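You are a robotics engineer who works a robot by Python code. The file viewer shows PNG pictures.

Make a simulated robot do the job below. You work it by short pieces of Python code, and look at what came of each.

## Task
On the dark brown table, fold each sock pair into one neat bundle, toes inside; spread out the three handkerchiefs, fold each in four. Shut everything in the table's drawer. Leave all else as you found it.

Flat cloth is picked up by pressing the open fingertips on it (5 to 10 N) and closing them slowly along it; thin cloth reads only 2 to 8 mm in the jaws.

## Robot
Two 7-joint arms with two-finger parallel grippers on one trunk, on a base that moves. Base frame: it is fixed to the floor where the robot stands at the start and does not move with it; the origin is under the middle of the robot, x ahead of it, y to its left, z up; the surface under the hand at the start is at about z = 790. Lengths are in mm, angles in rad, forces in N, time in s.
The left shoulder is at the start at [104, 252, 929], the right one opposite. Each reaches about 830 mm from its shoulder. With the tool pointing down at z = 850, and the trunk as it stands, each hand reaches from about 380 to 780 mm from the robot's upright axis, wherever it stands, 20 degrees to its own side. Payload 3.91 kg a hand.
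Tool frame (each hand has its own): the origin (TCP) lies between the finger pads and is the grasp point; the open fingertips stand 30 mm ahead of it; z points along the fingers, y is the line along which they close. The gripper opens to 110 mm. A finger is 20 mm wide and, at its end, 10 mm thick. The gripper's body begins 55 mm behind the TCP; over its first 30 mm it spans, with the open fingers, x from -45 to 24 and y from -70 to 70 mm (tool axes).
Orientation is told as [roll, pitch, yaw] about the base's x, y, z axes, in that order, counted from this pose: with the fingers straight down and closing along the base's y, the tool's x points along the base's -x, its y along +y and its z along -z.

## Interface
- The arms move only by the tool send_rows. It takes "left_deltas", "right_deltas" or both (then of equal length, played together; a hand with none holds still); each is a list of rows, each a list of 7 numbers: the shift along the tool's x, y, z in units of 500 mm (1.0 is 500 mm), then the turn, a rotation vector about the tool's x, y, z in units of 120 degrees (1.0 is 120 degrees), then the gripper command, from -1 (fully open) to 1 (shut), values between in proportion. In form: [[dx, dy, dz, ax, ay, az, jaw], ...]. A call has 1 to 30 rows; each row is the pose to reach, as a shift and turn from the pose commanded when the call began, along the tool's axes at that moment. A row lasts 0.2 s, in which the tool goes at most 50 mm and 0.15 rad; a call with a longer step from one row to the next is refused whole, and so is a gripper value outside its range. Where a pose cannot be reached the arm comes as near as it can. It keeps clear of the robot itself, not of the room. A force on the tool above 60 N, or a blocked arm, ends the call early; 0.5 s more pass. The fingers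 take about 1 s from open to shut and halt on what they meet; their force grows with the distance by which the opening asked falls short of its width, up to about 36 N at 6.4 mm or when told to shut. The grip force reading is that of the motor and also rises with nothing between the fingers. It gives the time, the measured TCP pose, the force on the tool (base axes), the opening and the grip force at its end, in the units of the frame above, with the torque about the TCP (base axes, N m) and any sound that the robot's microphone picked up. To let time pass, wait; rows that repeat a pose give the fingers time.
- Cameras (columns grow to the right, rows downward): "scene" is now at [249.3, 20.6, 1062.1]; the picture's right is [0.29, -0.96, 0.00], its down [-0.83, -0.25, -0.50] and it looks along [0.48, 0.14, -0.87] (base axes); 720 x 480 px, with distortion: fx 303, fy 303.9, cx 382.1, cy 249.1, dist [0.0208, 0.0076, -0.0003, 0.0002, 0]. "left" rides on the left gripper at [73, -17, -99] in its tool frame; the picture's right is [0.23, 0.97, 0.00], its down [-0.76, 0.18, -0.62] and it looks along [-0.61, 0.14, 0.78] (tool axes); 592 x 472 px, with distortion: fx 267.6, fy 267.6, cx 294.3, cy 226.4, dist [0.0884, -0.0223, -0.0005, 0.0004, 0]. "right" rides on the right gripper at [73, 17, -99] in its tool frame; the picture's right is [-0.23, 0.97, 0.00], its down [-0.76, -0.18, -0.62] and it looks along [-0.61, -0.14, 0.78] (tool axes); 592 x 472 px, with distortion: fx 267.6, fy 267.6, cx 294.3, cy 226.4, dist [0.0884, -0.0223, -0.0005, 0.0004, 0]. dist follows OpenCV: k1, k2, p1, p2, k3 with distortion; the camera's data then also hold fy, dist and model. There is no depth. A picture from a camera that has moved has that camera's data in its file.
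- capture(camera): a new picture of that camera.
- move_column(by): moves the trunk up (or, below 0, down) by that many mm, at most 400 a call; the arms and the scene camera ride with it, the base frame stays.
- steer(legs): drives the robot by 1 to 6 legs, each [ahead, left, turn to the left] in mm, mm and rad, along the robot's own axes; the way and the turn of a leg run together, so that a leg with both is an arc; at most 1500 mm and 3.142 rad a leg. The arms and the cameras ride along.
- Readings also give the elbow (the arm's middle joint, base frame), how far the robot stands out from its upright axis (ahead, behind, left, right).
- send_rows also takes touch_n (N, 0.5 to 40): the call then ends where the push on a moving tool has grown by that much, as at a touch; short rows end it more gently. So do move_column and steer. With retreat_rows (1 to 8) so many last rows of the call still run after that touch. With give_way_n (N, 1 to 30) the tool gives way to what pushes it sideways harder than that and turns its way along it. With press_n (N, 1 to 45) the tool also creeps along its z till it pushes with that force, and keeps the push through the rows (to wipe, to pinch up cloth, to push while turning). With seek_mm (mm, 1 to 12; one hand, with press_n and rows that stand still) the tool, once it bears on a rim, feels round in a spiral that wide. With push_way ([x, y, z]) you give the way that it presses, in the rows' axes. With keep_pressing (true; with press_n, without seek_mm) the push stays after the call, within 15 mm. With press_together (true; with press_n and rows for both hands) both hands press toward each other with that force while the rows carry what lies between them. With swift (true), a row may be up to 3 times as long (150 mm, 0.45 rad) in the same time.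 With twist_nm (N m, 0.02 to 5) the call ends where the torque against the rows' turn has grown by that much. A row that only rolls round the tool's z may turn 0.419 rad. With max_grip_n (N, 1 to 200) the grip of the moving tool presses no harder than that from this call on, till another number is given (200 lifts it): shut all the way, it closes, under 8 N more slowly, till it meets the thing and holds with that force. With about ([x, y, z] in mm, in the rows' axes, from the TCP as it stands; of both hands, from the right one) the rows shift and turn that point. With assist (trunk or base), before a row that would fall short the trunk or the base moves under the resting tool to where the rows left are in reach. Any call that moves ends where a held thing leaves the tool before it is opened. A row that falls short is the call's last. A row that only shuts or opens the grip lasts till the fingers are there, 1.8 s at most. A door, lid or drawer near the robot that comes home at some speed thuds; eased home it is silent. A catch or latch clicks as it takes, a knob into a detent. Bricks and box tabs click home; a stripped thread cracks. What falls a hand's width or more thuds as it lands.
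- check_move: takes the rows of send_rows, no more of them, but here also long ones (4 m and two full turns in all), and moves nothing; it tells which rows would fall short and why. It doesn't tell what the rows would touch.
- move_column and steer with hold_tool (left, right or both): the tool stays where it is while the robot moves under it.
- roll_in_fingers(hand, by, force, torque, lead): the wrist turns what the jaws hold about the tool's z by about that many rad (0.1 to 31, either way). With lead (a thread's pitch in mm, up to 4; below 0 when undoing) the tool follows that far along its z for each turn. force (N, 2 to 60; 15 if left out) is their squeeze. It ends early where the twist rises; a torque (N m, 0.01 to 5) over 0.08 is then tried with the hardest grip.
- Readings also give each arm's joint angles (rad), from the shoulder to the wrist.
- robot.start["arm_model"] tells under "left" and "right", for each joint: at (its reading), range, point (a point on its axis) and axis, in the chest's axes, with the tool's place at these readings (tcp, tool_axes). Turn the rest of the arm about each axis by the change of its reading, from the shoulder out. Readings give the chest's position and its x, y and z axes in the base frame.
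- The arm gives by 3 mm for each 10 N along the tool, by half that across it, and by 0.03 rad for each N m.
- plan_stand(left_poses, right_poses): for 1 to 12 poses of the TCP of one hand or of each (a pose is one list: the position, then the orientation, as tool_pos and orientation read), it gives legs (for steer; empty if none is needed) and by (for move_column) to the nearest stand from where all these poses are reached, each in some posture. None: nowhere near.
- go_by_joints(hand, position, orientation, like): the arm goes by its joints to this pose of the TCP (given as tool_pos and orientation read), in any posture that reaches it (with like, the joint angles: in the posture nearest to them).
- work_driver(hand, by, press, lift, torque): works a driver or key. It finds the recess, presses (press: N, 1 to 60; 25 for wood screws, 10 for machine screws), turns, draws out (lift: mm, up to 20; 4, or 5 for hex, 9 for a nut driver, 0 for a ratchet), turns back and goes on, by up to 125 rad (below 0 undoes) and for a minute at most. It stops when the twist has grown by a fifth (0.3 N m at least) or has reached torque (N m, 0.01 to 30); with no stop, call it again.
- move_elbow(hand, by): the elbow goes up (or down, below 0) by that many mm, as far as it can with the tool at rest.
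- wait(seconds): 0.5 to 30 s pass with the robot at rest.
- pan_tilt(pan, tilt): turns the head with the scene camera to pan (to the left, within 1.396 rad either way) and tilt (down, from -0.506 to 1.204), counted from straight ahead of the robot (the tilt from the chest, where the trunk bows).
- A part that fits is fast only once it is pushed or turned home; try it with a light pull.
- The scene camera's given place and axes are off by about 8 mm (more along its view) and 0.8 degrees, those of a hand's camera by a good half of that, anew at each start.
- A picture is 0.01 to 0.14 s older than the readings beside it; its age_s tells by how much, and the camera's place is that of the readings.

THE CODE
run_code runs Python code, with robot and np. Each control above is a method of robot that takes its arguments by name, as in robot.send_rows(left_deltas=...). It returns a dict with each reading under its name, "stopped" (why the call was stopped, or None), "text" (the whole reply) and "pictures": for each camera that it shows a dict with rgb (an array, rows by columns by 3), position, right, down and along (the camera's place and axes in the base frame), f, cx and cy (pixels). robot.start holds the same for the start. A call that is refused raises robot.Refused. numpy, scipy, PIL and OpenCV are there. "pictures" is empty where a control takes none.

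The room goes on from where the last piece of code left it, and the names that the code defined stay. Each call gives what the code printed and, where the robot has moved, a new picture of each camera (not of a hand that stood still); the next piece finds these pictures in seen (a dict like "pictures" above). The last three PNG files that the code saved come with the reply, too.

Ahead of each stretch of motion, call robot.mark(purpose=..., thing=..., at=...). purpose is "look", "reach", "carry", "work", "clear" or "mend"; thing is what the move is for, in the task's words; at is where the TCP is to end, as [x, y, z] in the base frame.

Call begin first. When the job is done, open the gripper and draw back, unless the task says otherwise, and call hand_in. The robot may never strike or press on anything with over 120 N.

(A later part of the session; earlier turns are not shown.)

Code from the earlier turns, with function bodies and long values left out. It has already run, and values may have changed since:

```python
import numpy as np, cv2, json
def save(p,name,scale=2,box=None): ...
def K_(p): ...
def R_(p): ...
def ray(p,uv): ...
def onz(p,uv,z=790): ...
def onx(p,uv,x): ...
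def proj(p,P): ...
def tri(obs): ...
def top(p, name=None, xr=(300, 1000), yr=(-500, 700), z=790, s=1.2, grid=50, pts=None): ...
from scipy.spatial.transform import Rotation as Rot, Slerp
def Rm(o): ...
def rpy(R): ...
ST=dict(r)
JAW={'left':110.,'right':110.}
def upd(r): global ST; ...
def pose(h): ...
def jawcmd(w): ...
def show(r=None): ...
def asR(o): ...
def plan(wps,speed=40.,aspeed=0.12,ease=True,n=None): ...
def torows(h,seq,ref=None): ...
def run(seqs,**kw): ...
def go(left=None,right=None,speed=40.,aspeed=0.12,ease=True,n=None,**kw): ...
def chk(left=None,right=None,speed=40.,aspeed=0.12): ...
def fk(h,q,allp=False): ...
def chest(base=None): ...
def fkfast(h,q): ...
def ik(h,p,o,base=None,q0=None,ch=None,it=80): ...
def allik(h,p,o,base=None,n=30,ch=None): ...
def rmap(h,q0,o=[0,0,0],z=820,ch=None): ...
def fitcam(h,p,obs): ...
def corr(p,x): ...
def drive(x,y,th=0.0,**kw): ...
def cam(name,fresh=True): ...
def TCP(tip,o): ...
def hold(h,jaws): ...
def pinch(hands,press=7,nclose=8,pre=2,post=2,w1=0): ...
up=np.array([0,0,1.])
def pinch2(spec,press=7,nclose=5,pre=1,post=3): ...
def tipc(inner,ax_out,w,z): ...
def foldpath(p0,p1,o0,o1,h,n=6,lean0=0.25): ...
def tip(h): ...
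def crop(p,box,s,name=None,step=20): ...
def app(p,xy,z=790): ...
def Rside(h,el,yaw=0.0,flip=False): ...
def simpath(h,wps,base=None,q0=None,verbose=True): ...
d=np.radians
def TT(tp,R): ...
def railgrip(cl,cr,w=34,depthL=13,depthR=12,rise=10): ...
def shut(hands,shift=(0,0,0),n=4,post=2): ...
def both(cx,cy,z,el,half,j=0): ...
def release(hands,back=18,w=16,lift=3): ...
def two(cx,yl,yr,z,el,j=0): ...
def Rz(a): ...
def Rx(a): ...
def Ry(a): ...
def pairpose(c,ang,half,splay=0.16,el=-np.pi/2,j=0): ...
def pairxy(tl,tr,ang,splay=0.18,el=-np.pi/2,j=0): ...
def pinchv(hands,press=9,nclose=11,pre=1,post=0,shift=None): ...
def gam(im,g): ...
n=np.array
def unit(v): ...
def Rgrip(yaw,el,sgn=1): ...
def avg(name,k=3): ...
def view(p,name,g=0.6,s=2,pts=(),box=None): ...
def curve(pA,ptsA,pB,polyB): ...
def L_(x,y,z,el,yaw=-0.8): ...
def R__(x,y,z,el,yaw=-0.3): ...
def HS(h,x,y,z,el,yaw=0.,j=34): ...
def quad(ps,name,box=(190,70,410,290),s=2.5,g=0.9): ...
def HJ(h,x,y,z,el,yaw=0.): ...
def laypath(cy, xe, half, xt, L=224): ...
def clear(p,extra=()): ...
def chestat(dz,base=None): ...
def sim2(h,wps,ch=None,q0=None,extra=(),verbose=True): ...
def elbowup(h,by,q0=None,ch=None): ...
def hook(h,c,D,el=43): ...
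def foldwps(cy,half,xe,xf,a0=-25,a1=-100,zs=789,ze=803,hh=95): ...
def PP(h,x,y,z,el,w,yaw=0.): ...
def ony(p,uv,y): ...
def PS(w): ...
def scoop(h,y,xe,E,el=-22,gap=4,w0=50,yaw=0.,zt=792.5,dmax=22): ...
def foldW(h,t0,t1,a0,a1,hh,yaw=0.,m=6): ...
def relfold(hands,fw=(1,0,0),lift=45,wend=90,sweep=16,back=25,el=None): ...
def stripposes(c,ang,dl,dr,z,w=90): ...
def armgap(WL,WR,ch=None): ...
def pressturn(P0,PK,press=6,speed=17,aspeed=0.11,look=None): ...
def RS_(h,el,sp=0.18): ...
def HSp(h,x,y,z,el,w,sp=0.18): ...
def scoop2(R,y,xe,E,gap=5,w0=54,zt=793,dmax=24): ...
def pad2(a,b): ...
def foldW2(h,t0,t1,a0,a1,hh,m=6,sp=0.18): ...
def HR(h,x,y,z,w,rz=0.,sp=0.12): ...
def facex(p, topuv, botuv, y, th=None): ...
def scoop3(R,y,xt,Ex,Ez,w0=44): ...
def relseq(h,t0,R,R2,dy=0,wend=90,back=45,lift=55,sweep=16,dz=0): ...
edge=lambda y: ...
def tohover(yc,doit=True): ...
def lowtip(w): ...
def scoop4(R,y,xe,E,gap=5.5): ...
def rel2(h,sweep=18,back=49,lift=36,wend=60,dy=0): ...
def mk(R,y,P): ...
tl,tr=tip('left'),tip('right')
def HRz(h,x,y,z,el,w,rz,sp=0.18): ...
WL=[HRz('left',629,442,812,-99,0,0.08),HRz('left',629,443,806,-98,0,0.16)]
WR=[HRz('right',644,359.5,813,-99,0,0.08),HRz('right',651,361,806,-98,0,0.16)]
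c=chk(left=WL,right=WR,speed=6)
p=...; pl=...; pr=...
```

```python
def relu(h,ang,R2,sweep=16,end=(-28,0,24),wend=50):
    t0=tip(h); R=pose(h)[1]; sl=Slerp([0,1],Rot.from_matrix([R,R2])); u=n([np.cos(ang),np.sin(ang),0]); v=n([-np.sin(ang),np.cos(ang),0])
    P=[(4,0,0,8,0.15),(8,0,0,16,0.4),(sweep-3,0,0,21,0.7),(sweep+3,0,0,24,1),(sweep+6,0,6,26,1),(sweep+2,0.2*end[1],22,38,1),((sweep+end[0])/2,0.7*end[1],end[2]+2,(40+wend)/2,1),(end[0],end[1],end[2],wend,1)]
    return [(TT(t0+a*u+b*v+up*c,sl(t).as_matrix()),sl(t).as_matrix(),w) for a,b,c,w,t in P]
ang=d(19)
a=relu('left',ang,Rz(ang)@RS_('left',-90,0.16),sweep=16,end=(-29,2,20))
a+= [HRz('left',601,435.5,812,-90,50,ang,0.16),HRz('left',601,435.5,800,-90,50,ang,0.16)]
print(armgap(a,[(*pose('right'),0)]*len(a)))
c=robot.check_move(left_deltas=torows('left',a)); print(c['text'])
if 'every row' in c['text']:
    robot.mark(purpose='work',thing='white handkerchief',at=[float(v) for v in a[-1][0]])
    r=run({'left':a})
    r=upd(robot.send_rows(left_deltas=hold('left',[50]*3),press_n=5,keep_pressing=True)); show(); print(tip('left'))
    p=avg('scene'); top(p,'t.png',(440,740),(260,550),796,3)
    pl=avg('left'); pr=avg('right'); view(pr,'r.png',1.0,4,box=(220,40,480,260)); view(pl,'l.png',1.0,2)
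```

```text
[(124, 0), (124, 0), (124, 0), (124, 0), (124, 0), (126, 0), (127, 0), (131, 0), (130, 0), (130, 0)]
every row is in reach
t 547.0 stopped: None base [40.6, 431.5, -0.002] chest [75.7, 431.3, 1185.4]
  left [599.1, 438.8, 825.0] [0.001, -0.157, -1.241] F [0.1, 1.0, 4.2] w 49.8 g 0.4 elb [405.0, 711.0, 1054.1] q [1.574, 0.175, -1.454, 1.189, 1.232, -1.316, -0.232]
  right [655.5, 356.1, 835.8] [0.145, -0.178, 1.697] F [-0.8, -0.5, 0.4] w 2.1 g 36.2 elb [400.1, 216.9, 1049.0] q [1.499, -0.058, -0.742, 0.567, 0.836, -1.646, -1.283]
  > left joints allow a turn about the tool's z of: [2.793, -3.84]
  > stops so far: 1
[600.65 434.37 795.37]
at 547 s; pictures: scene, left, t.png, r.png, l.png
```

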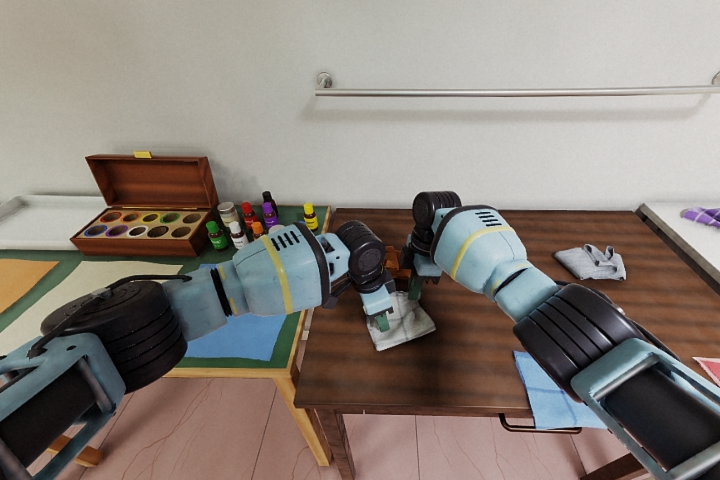

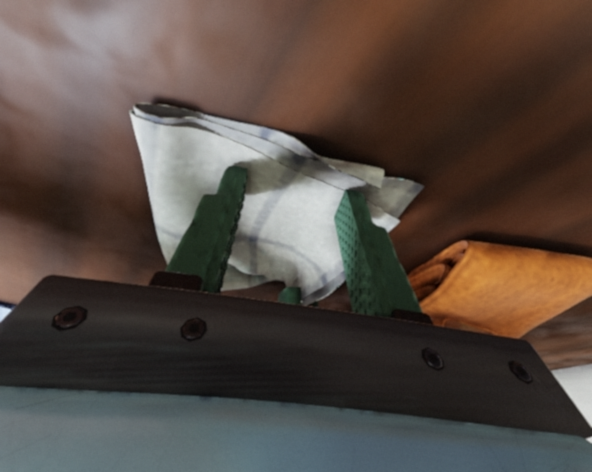

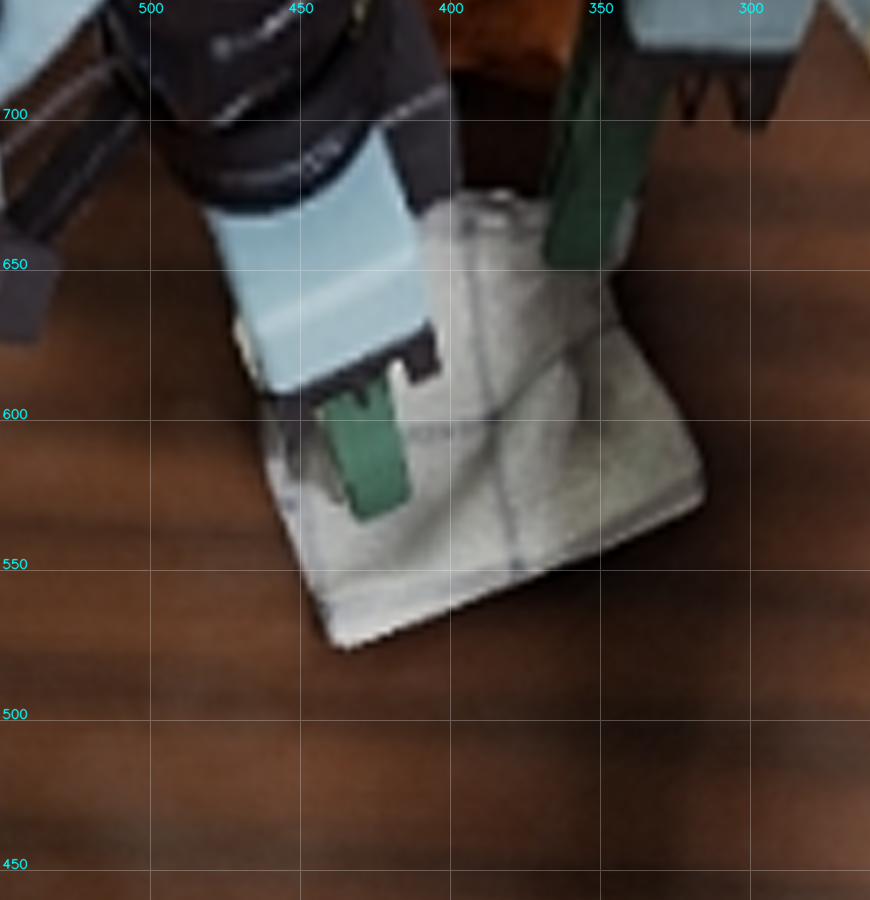

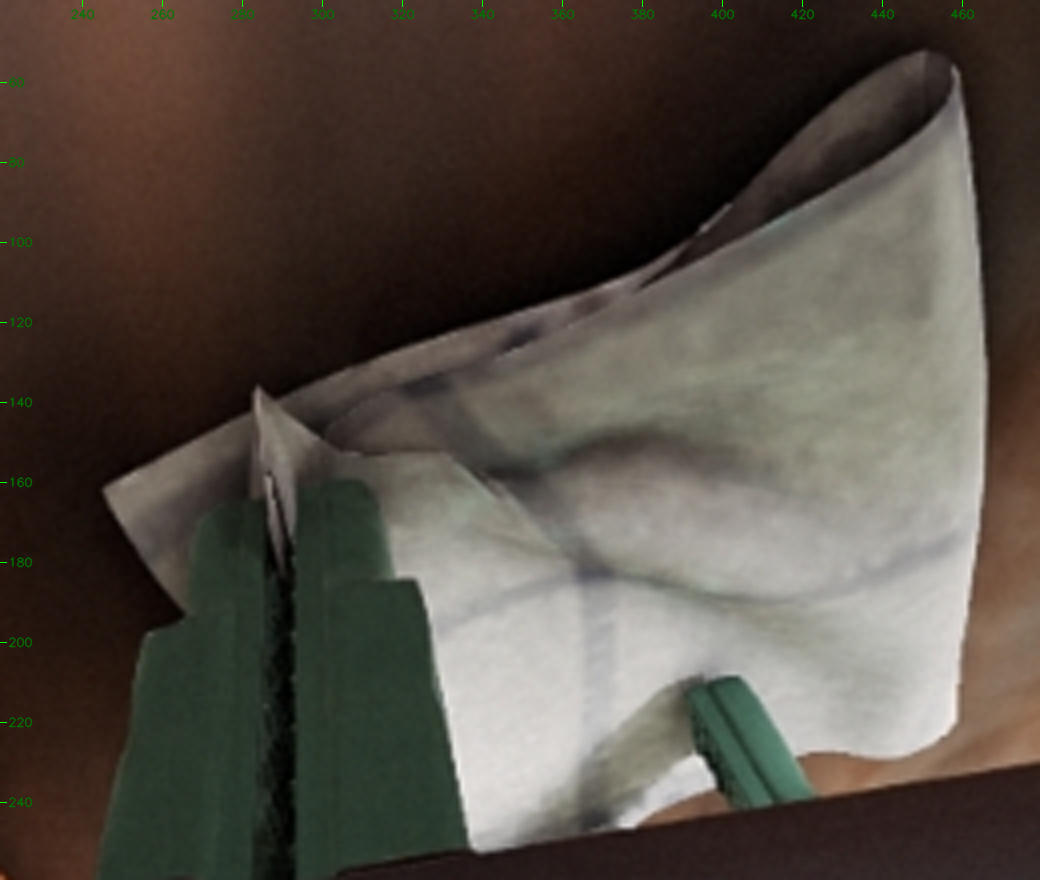

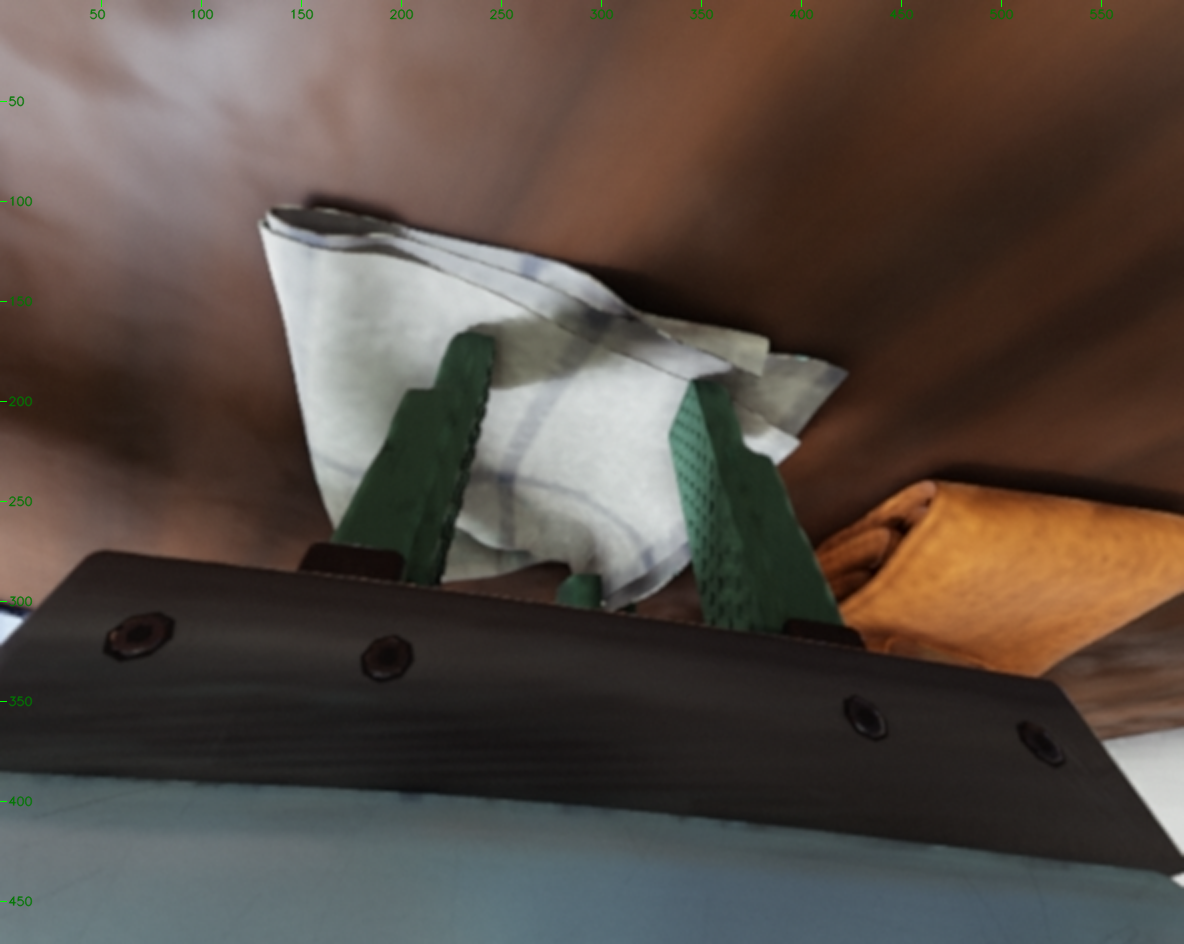

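```python
F=onz(pl,(130,111),799); print('F',F.round(1))
u=n([np.cos(d(20)),np.sin(d(20)),0]); v=n([-np.sin(d(20)),np.cos(d(20)),0])
def loc(P): return P.round(1),(round(float((P-F)@u),1),round(float((P-F)@v),1))
for nm,uv,z in [('top1',(399,220),798),('top1 side',(345,189),796),('top2',(423,186),799),('low3',(383,168),794),('bulge',(290,136),799),('line1',(253,262),800),('line1far',(324,282),805)]: print(nm,loc(onz(pl,uv,z)))
print('farR',loc(onz(pr,(245,162),796)),'foldR',loc(onz(pr,(457,57),800)),'sideR',loc(onz(pr,(321,137),798)),'grip',loc(tip('right')))
print('ridge',tri([(pr,(368,182)),(p,proj(p,[600,386,796]))]))
view(p,'s.png',0.9,8,box=(350,280,450,360))
```

```text
F [523.6 438.5 799. ]
top1 (array([657.6, 453. , 798. ]), (130.9, -32.2))
top1 side (array([620.1, 452.9, 796. ]), (95.7, -19.4))
top2 (array([648. , 475.9, 799. ]), (129.7, -7.4))
low3 (array([628.2, 471.3, 794. ]), (109.5, -4.9))
bulge (array([580.9, 464.1, 799. ]), (62.6, 4.5))
line1 (array([606.6, 373.3, 800. ]), (55.8, -89.7))
line1far (array([655.5, 386.3, 805. ]), (106.1, -94.1))
farR (array([674.5, 352.5, 796. ]), (112.4, -132.4)) foldR (array([572.4, 317.8, 800. ]), (4.6, -130.1)) sideR (array([632.9, 344.4, 798. ]), (70.6, -125.8)) grip (array([650.5, 360.8, 806.6]), (92.7, -116.4))
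ridge (array([601.08, 385.31, 793.57]), [array([-0.6,  1. ]), array([0.2, 0.2])])
at 547 s; pictures: s.png
```

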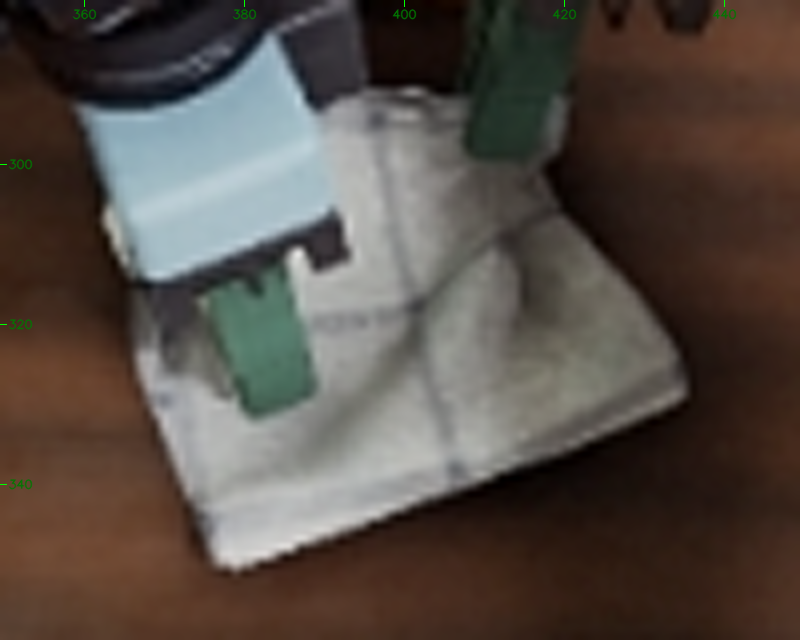

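```python
def UV(a,b,z): return F[:2].tolist().__class__((F+a*u+b*v)[:2].tolist()+[z])
WR=[HRz('right',*UV(101,-115,809),-96,0,d(15)),HRz('right',*UV(109,-114,805),-92,0,d(20))]
print(armgap([(*pose('left'),0)]*2,WR)); c=chk(right=WR,speed=5)
if 'every row' in c['text']:
    robot.mark(purpose='work',thing='white handkerchief',at=[float(x) for x in WR[-1][0]])
    r=go(right=WR,speed=5); show()
    p=avg('scene'); view(p,'s.png',0.9,8,box=(350,275,460,360))
    pl=avg('left'); pr=avg('right'); view(pr,'r.png',1.0,4,box=(220,30,490,260)); view(pl,'l.png',1.0,3,box=(100,80,460,320))
```

```text
[(128, 0), (127, 0)]
4 rows: every row is in reach
t 548.2 stopped: None base [40.6, 431.5, -0.002] chest [75.6, 431.2, 1185.3]
  left [599.1, 438.8, 824.9] [0.001, -0.157, -1.239] F [0.3, 0.6, 4.8] w 49.8 g 0.0 elb [405.0, 710.1, 1054.0] q [1.574, 0.175, -1.454, 1.189, 1.232, -1.316, -0.232]
  right [667.4, 363.4, 834.3] [0.037, -0.18, 1.916] F [-1.3, 0.4, 1.8] w 2.1 g 36.0 elb [400.2, 221.0, 1051.1] q [1.506, -0.066, -0.766, 0.56, 0.827, -1.573, -1.485]
  > right joints allow a turn about the tool's z of: [4.712, -1.571]
  > stops so far: 1
at 548 s; pictures: scene, right, s.png, r.png, l.png
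```

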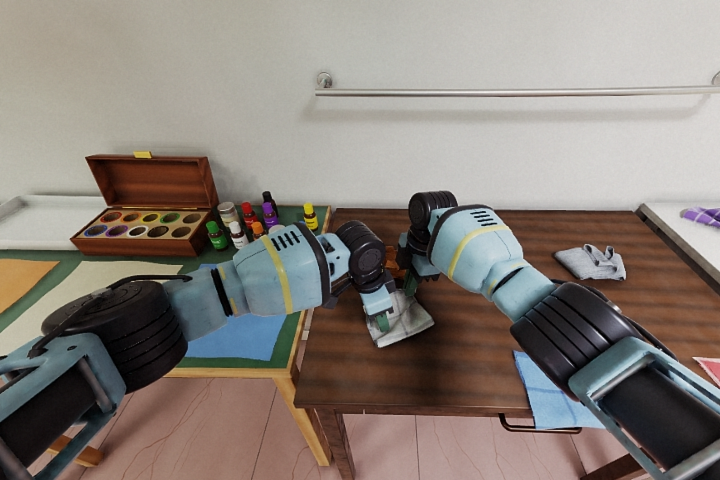

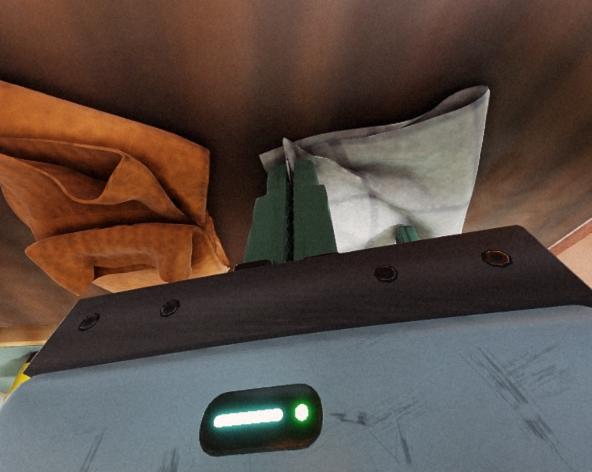

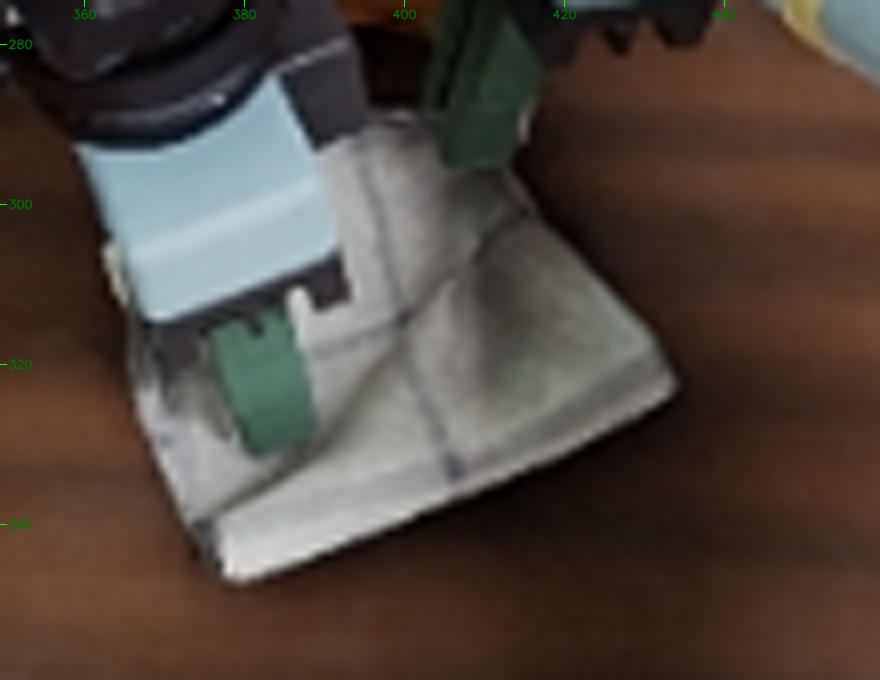

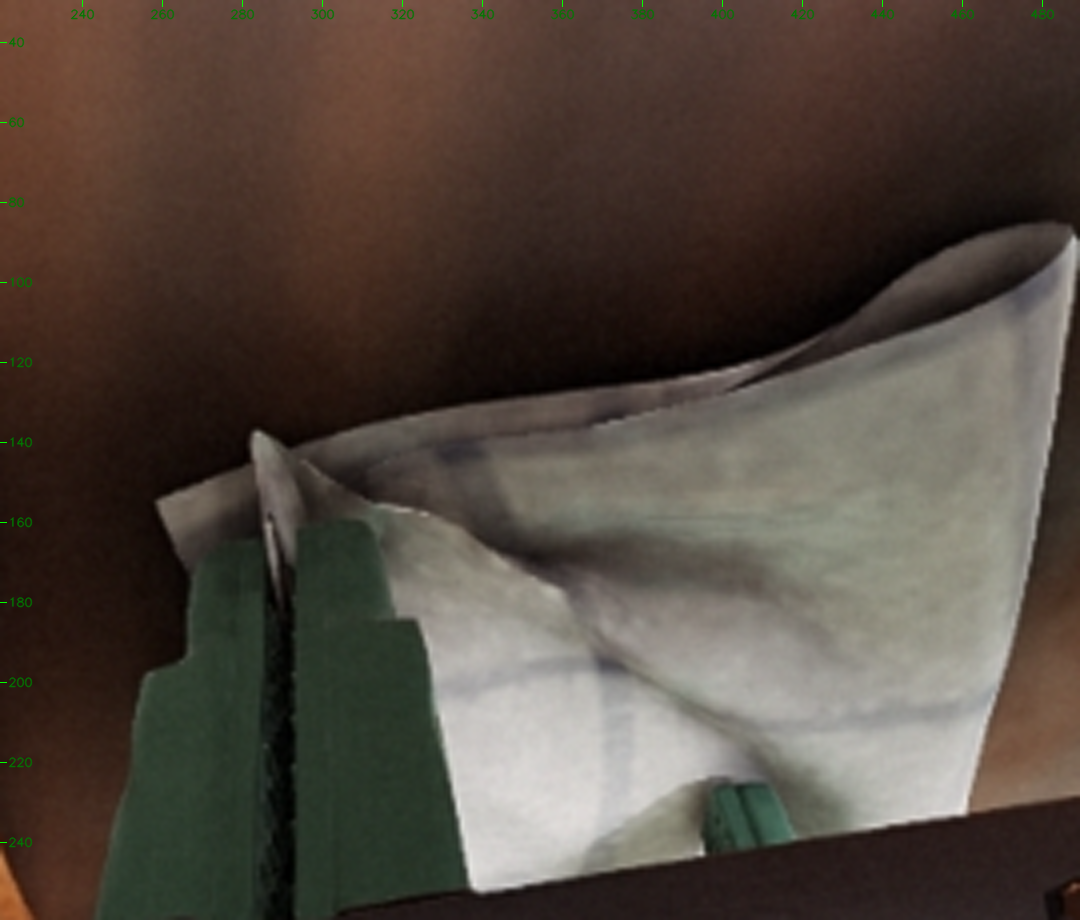

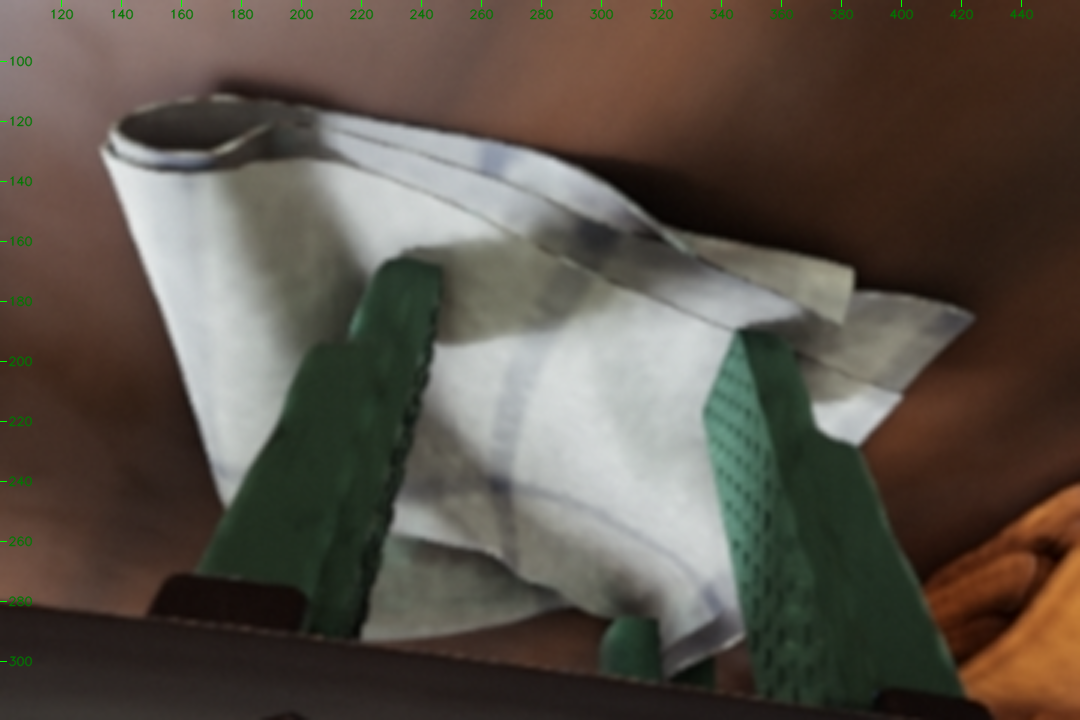

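```python
ang=d(22)
b=relu('right',ang,Rz(ang)@RS_('right',-90,0.16),sweep=11,end=(-30,-2,22))
print(armgap([(*pose('left'),0)]*len(b),b))
c=robot.check_move(right_deltas=torows('right',b)); print(c['text'])
if 'every row' in c['text']:
    robot.mark(purpose='clear',thing='white handkerchief',at=[float(x) for x in b[-1][0]])
    r=run({'right':b}); show()
    p=avg('scene'); view(p,'s.png',0.9,8,box=(350,275,460,360))
    pl=avg('left'); pr=avg('right'); view(pr,'r.png',1.0,3,box=(170,30,490,280)); view(pl,'l.png',1.0,3,box=(100,80,460,320))
```

```text
[(128, 0), (128, 0), (127, 0), (128, 0), (130, 0), (132, 0), (127, 0), (125, 0)]
every row is in reach
t 550.4 stopped: None base [40.6, 431.5, -0.002] chest [75.8, 431.3, 1185.3]
  left [599.2, 438.8, 825.0] [0.001, -0.157, -1.239] F [-0.1, 0.5, 4.3] w 49.8 g 0.0 elb [405.0, 710.1, 1054.0] q [1.574, 0.175, -1.454, 1.189, 1.232, -1.318, -0.232]
  right [639.3, 351.0, 855.8] [-0.002, -0.161, 1.954] F [0.3, -0.4, -0.4] w 49.6 g 0.0 elb [383.2, 172.1, 1010.3] q [1.374, 0.079, -0.759, 1.0, 0.82, -1.721, -1.356]
  > right joints allow a turn about the tool's z of: [2.793, -1.745]
  > stops so far: 1
at 550 s; pictures: scene, right, s.png, r.png, l.png
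```

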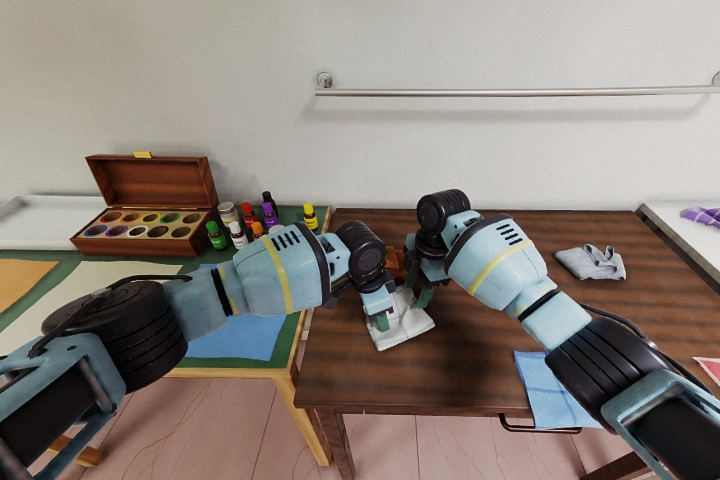

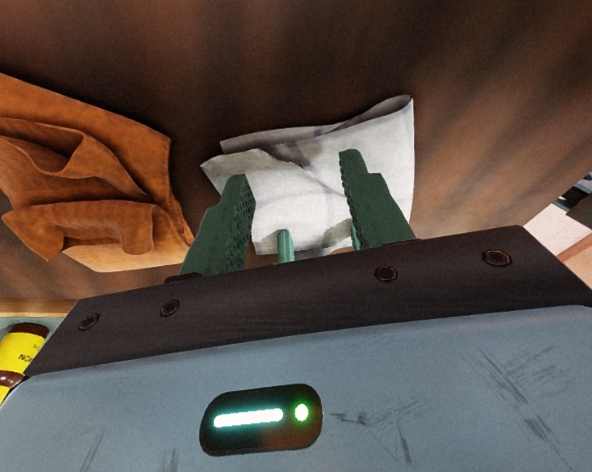

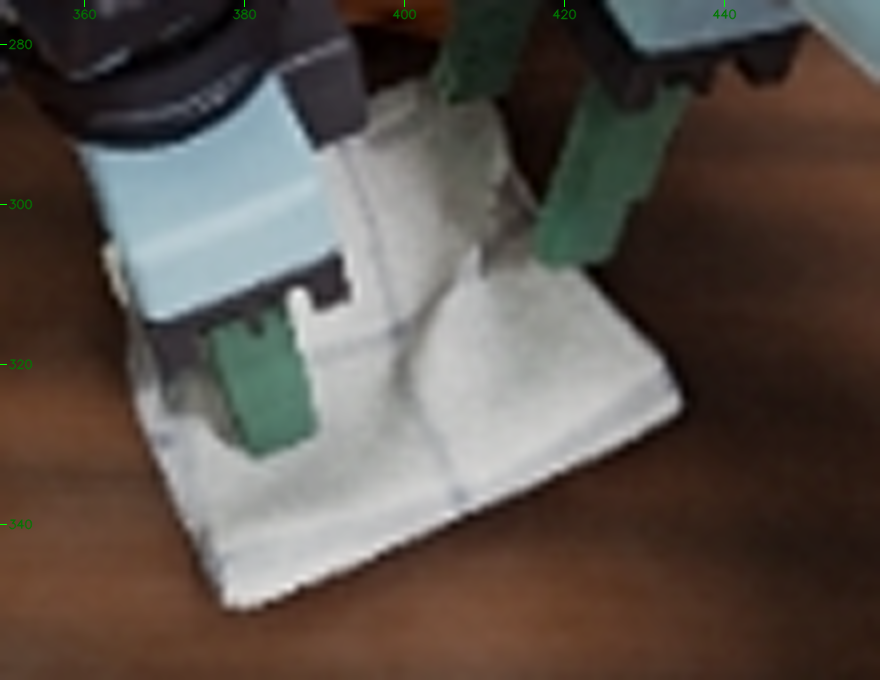

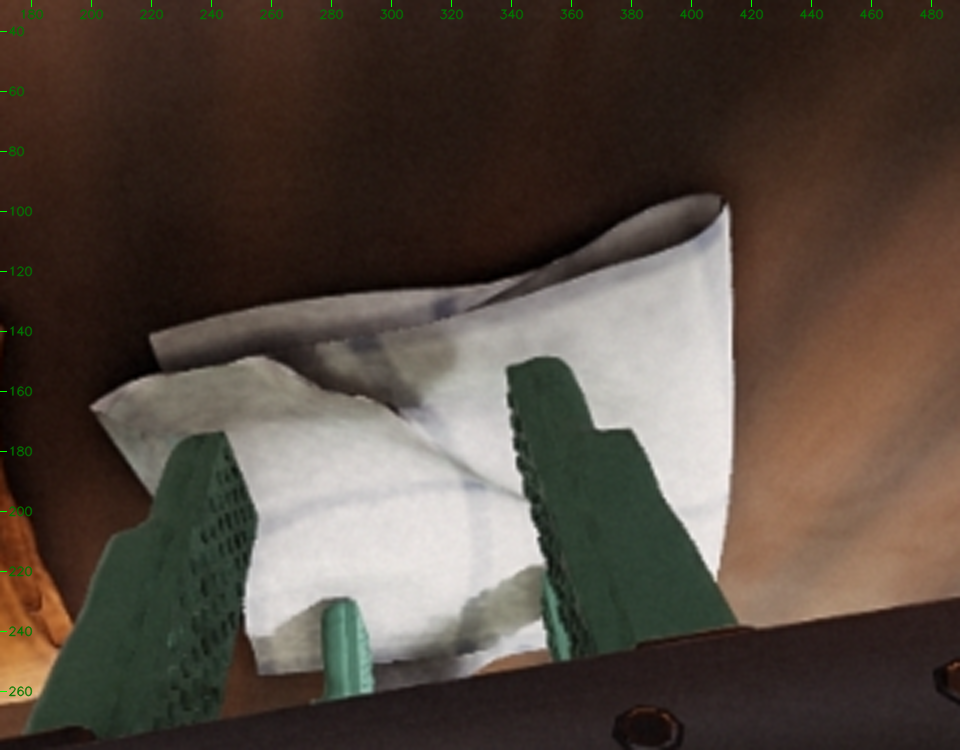

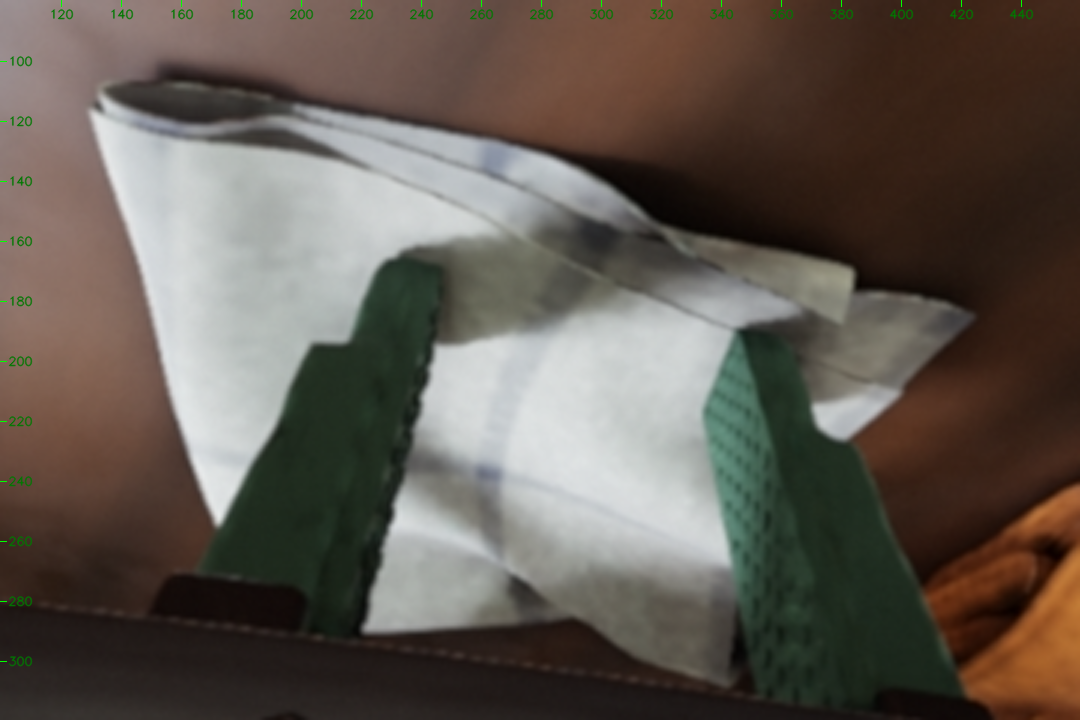

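```python
for nm,uv,z in [('foldR',(412,98),801),('botfarR',(220,141),796),('topfarR',(200,165),801),('pleat',(256,148),808),('line',(290,143),799)]: print(nm,loc(onz(pr,uv,z)))
print(tri([(pr,(200,165)),(pl,(345,307))]))
print(loc(tip('left')),loc(tip('right')))
Wp=[HRz('right',*UV(52,-117,822),-90,24,ang,0.16),HRz('right',*UV(44,-116,801),-90,16,ang,0.16)]
print(armgap([(*pose('left'),0)]*2,Wp)); c=chk(right=Wp,speed=14)
```

```text
foldR (array([580.5, 317.1, 801. ]), (12.0, -133.5))
botfarR (array([680.3, 357. , 796. ]), (119.5, -130.1))
topfarR (array([692.3, 372.1, 801. ]), (135.9, -120.1))
pleat (array([658.8, 351.2, 808. ]), (97.3, -128.2))
line (array([639.3, 350.8, 799. ]), (78.8, -121.9))
(array([690.21, 367.63, 806.27]), [array([ 1.2, -0.7]), array([1. , 0.6])])
(array([600.8, 434.4, 795.4]), (71.1, -30.3)) (array([637.6, 355.5, 826.2]), (78.7, -117.0))
[(125, 0), (122, 0)]
5 rows: every row is in reach
at 550 s; pictures: scene
```

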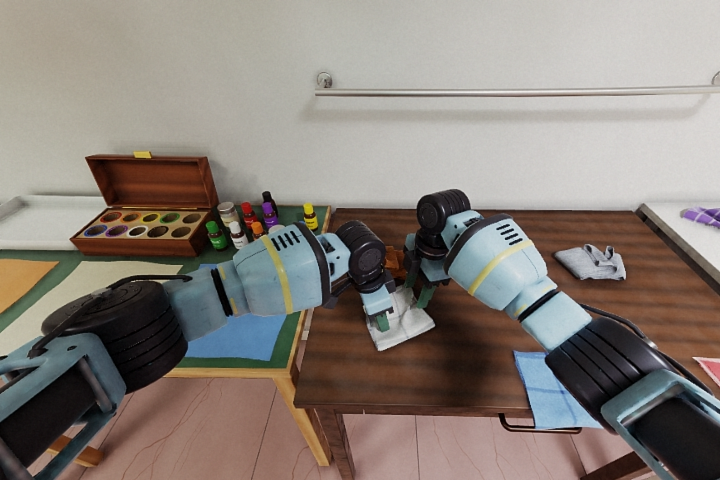

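```python
Wp=[HRz('right',*UV(62,-119,820),-90,12,ang,0.16),HRz('right',*UV(57,-119,800),-90,0,ang,0.16)]
robot.mark(purpose='work',thing='white handkerchief',at=[float(x) for x in Wp[-1][0]])
r=go(right=Wp,speed=12)
r=upd(robot.send_rows(right_deltas=hold('right',[0]*3),press_n=7,keep_pressing=True)); print(r['stopped'],tip('right'),ST['right_force'],ST['left_force'])
tl=tip('left'); zl=pose('left')[0][2]
W=HRz('left',*(tl+3*u+10*v),-90,50,d(19+7),0.16); W=(n([W[0][0],W[0][1],zl]),W[1],W[2])
r=go(left=[W],speed=3.5,aspeed=0.04,press_n=3); show()
p=avg('scene'); view(p,'s.png',0.9,8,box=(350,275,460,360))
pl=avg('left'); pr=avg('right'); view(pr,'r.png',1.0,3,box=(110,30,430,280)); view(pl,'l.png',1.0,3,box=(100,80,460,320))
```

```text
None [617.5  347.19 794.28] [0.2, -1.3, 4.9] [-0.6, 0.9, 6.4]
t 553.9 stopped: None base [40.6, 431.5, -0.002] chest [75.2, 430.9, 1185.2]
  left [598.2, 447.6, 825.1] [-0.002, -0.166, -1.119] F [0.5, -0.8, 3.3] w 49.8 g 0.1 elb [402.0, 722.1, 1050.9] q [1.56, 0.208, -1.442, 1.236, 1.203, -1.316, -0.099]
  right [619.5, 343.0, 823.8] [0.002, -0.16, 1.956] F [-0.5, -1.1, 7.9] w 0.0 g 27.9 elb [367.1, 159.1, 986.0] q [1.286, 0.12, -0.77, 1.084, 0.806, -1.696, -1.342]
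  > left joints allow a turn about the tool's z of: [2.967, -3.665]
  > stops so far: 1
at 554 s; pictures: scene, right, left, s.png, r.png, l.png
```

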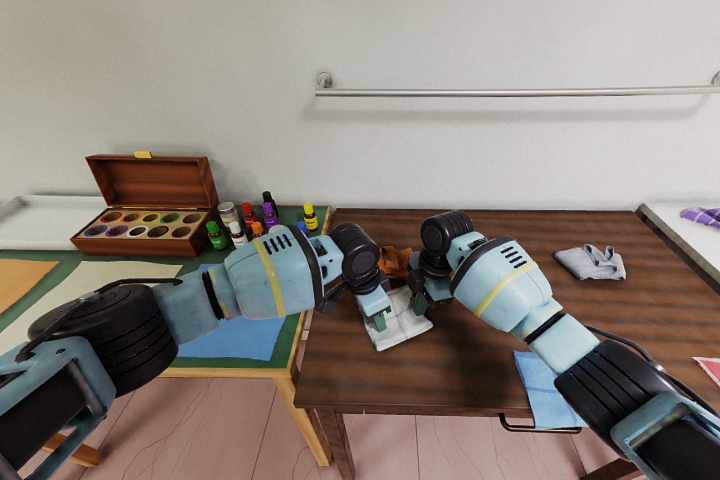

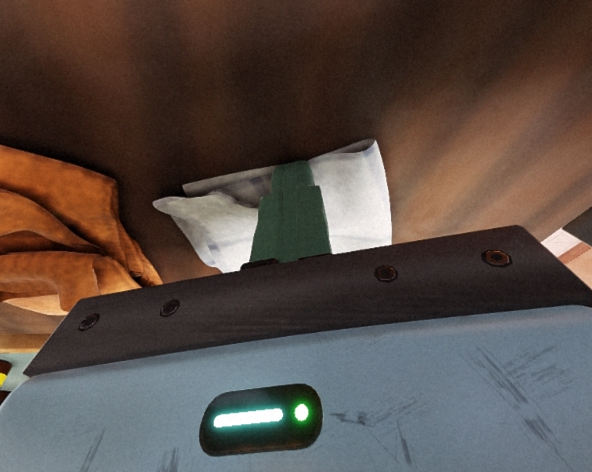

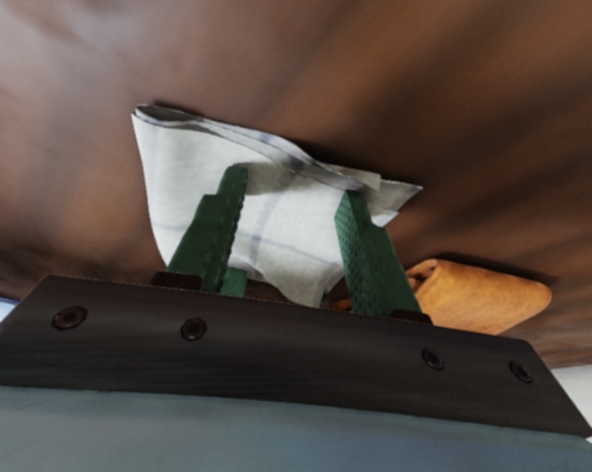

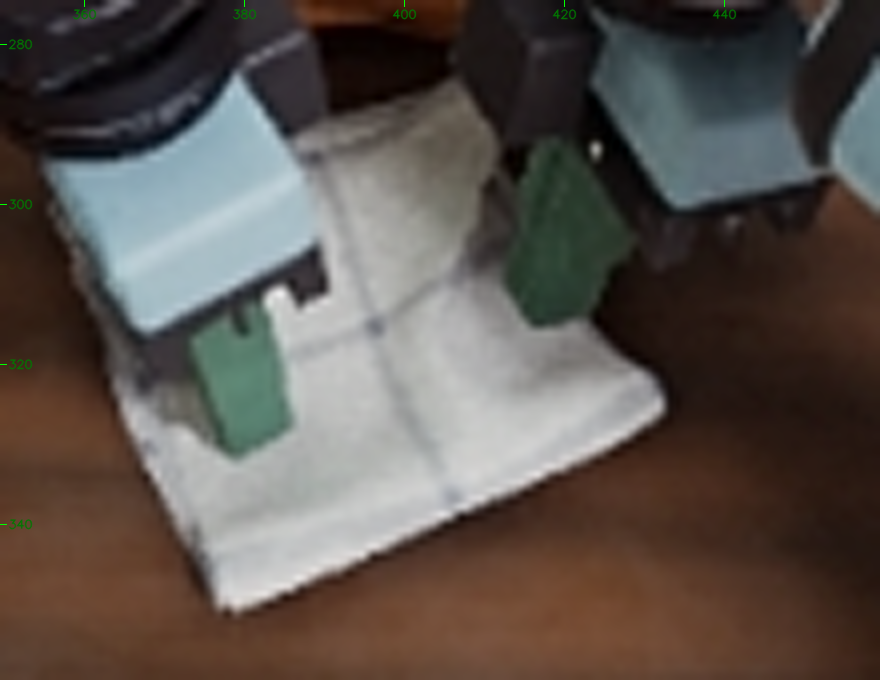

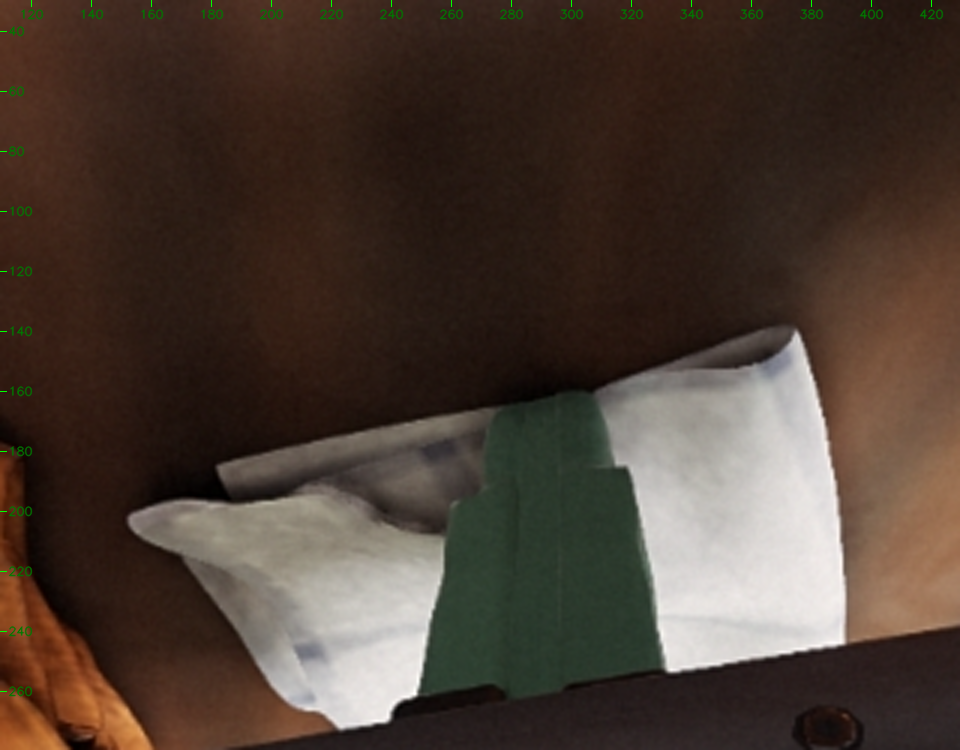

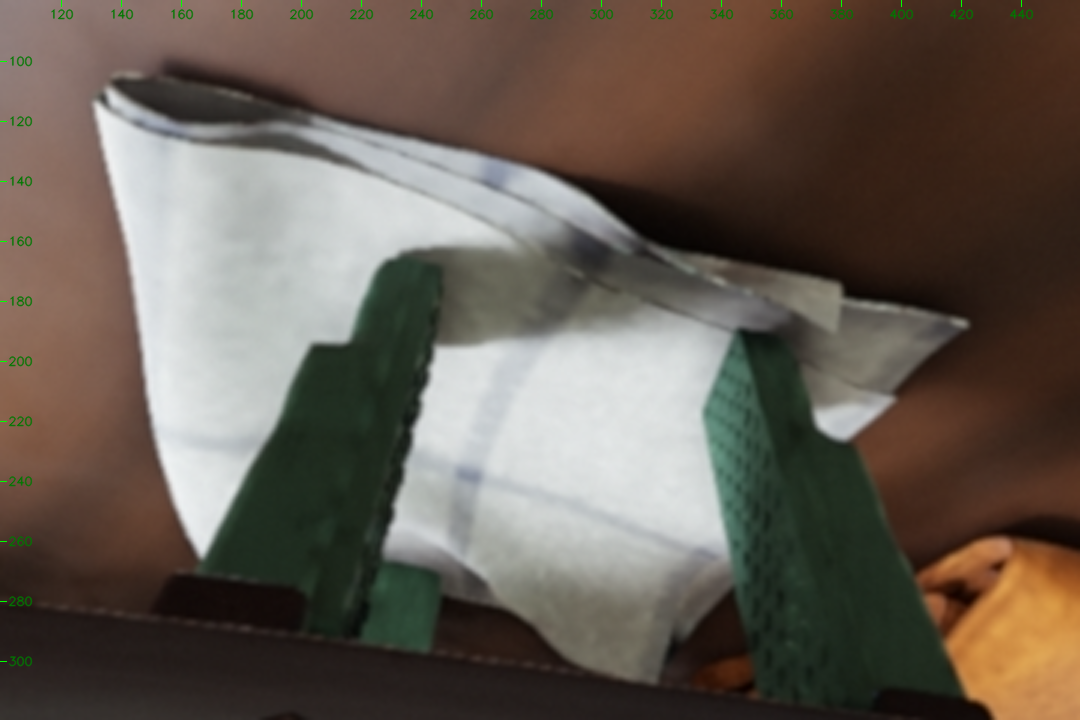

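```python
FL=onz(pl,(131,113),799); FR=onz(pr,(375,140),800); print(FL,FR)
Mid=(FL+FR)/2; a_now=np.arctan2(FR[0]-FL[0],FL[1]-FR[1]); print(Mid,np.degrees(a_now))
def rigid(h,M0,M1,da,j=None):
    P,R=pose(h); q=Rz(da)@(P-n([M0[0],M0[1],0]))+n([M1[0],M1[1],0]); return (q,Rz(da)@R,JAW[h] if j is None else j)
def slideW(yT):
    da=-0.025-a_now; M1=n([edge(yT)-3-25,yT]); M0=Mid[:2]
    keys=[(M0+(M1-M0)*t,da*min(1,t*1.3)) for t in (0.25,0.5,0.77,1)]
    return [rigid('left',M0,m,a) for m,a in keys],[rigid('right',M0,m,a) for m,a in keys]
for yT in (268,):
    WL,WR=slideW(yT); print(armgap(WL,WR)); sim2('left',WL); sim2('right',WR); c=chk(left=WL,right=WR,speed=18)
    print([ (w[0]+30*w[1][:,2]).round(1) for w in (WL[-1],WR[-1])])
```

```text
[523.13 437.43 799.  ] [584.42 317.41 800.  ]
[553.77 377.42 799.5 ] 27.05530059618533
[(131, 0), (131, 0), (131, 0), (131, 0)]
   left [568. 412. 825.] err 0.2 dq 0.02 q [ 1.56  0.16 -1.47  1.28  1.21 -1.33 -0.16] elb [ 402.  706. 1049.] wr [ 560.  443. 1013.] clr elb 253 fore 221
   left [537. 375. 825.] err 0.2 dq 0.02 q [ 1.55  0.1  -1.5   1.31  1.21 -1.34 -0.23] elb [ 402.  684. 1047.] wr [ 534.  407. 1013.] clr elb 251 fore 221
   left [502. 334. 825.] err 0.0 dq 0.03 q [ 1.55  0.01 -1.53  1.31  1.21 -1.35 -0.31] elb [ 400.  654. 1045.] wr [ 504.  365. 1012.] clr elb 250 fore 221
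   left [465. 308. 825.] err 0.2 dq 0.04 q [ 1.53 -0.04 -1.55  1.38  1.17 -1.36 -0.19] elb [ 396.  639. 1039.] wr [ 466.  340. 1013.] clr elb 246 fore 221
   right [573. 306. 824.] err 0.0 dq 0.13 q [ 1.13  0.27 -0.71  1.43  0.8  -1.78 -1.11] elb [328. 109. 951.] wr [ 580.  276. 1011.] clr elb 181 fore 178
   right [524. 269. 824.] err 0.0 dq 0.07 q [ 0.97  0.39 -0.63  1.7   0.8  -1.83 -0.91] elb [284.  68. 927.] wr [ 527.  239. 1011.] clr elb 181 fore 171
   right [471. 232. 824.] err 0.0 dq 0.07 q [ 0.79  0.51 -0.53  1.94  0.8  -1.86 -0.73] elb [231.  30. 912.] wr [ 468.  202. 1011.] clr elb 194 fore 173
   right [433. 206. 824.] err 0.0 dq 0.05 q [ 0.67  0.6  -0.47  2.08  0.84 -1.85 -0.71] elb [196.   1. 914.] wr [ 430.  176. 1011.] clr elb 230 fore 187
15 rows: every row is in reach
[array([464.2, 303.5, 795.5]), array([433.8, 211.2, 794.2])]
at 554 s; pictures: scene
```

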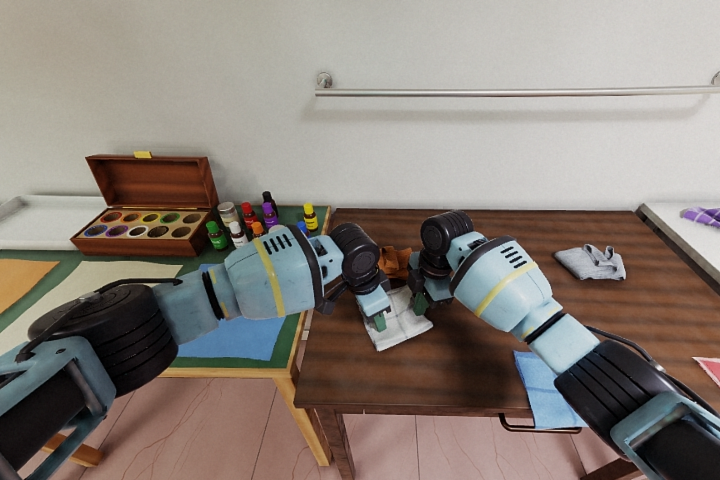

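```python
WL,WR=slideW(271)
robot.mark(purpose='carry',thing='white handkerchief',at=[float(x) for x in WL[-1][0]])
r=go(left=WL,right=WR,speed=18,aspeed=0.1,press_n=6); show()
p=avg('scene'); top(p,'t.png',(340,900),(-250,600),796,1.6)
```

```text
t 557.6 stopped: None base [40.6, 431.5, -0.002] chest [75.6, 431.5, 1185.2]
  left [465.3, 313.3, 824.9] [-0.002, -0.162, -1.613] F [0.5, 0.0, 2.3] w 49.8 g 0.1 elb [395.0, 643.1, 1034.0] q [1.511, -0.028, -1.527, 1.389, 1.15, -1.386, -0.199]
  right [434.7, 210.9, 822.8] [-0.005, -0.166, 1.463] F [2.7, 1.3, 10.5] w 0.0 g 28.5 elb [197.9, 1.0, 914.0] q [0.677, 0.604, -0.487, 2.08, 0.836, -1.831, -0.705]
  > left joints allow a turn about the tool's z of: [2.793, -3.491]
  > right joints allow a turn about the tool's z of: [3.84, -2.618]
  > stops so far: 1
at 558 s; pictures: scene, right, left, t.png
```

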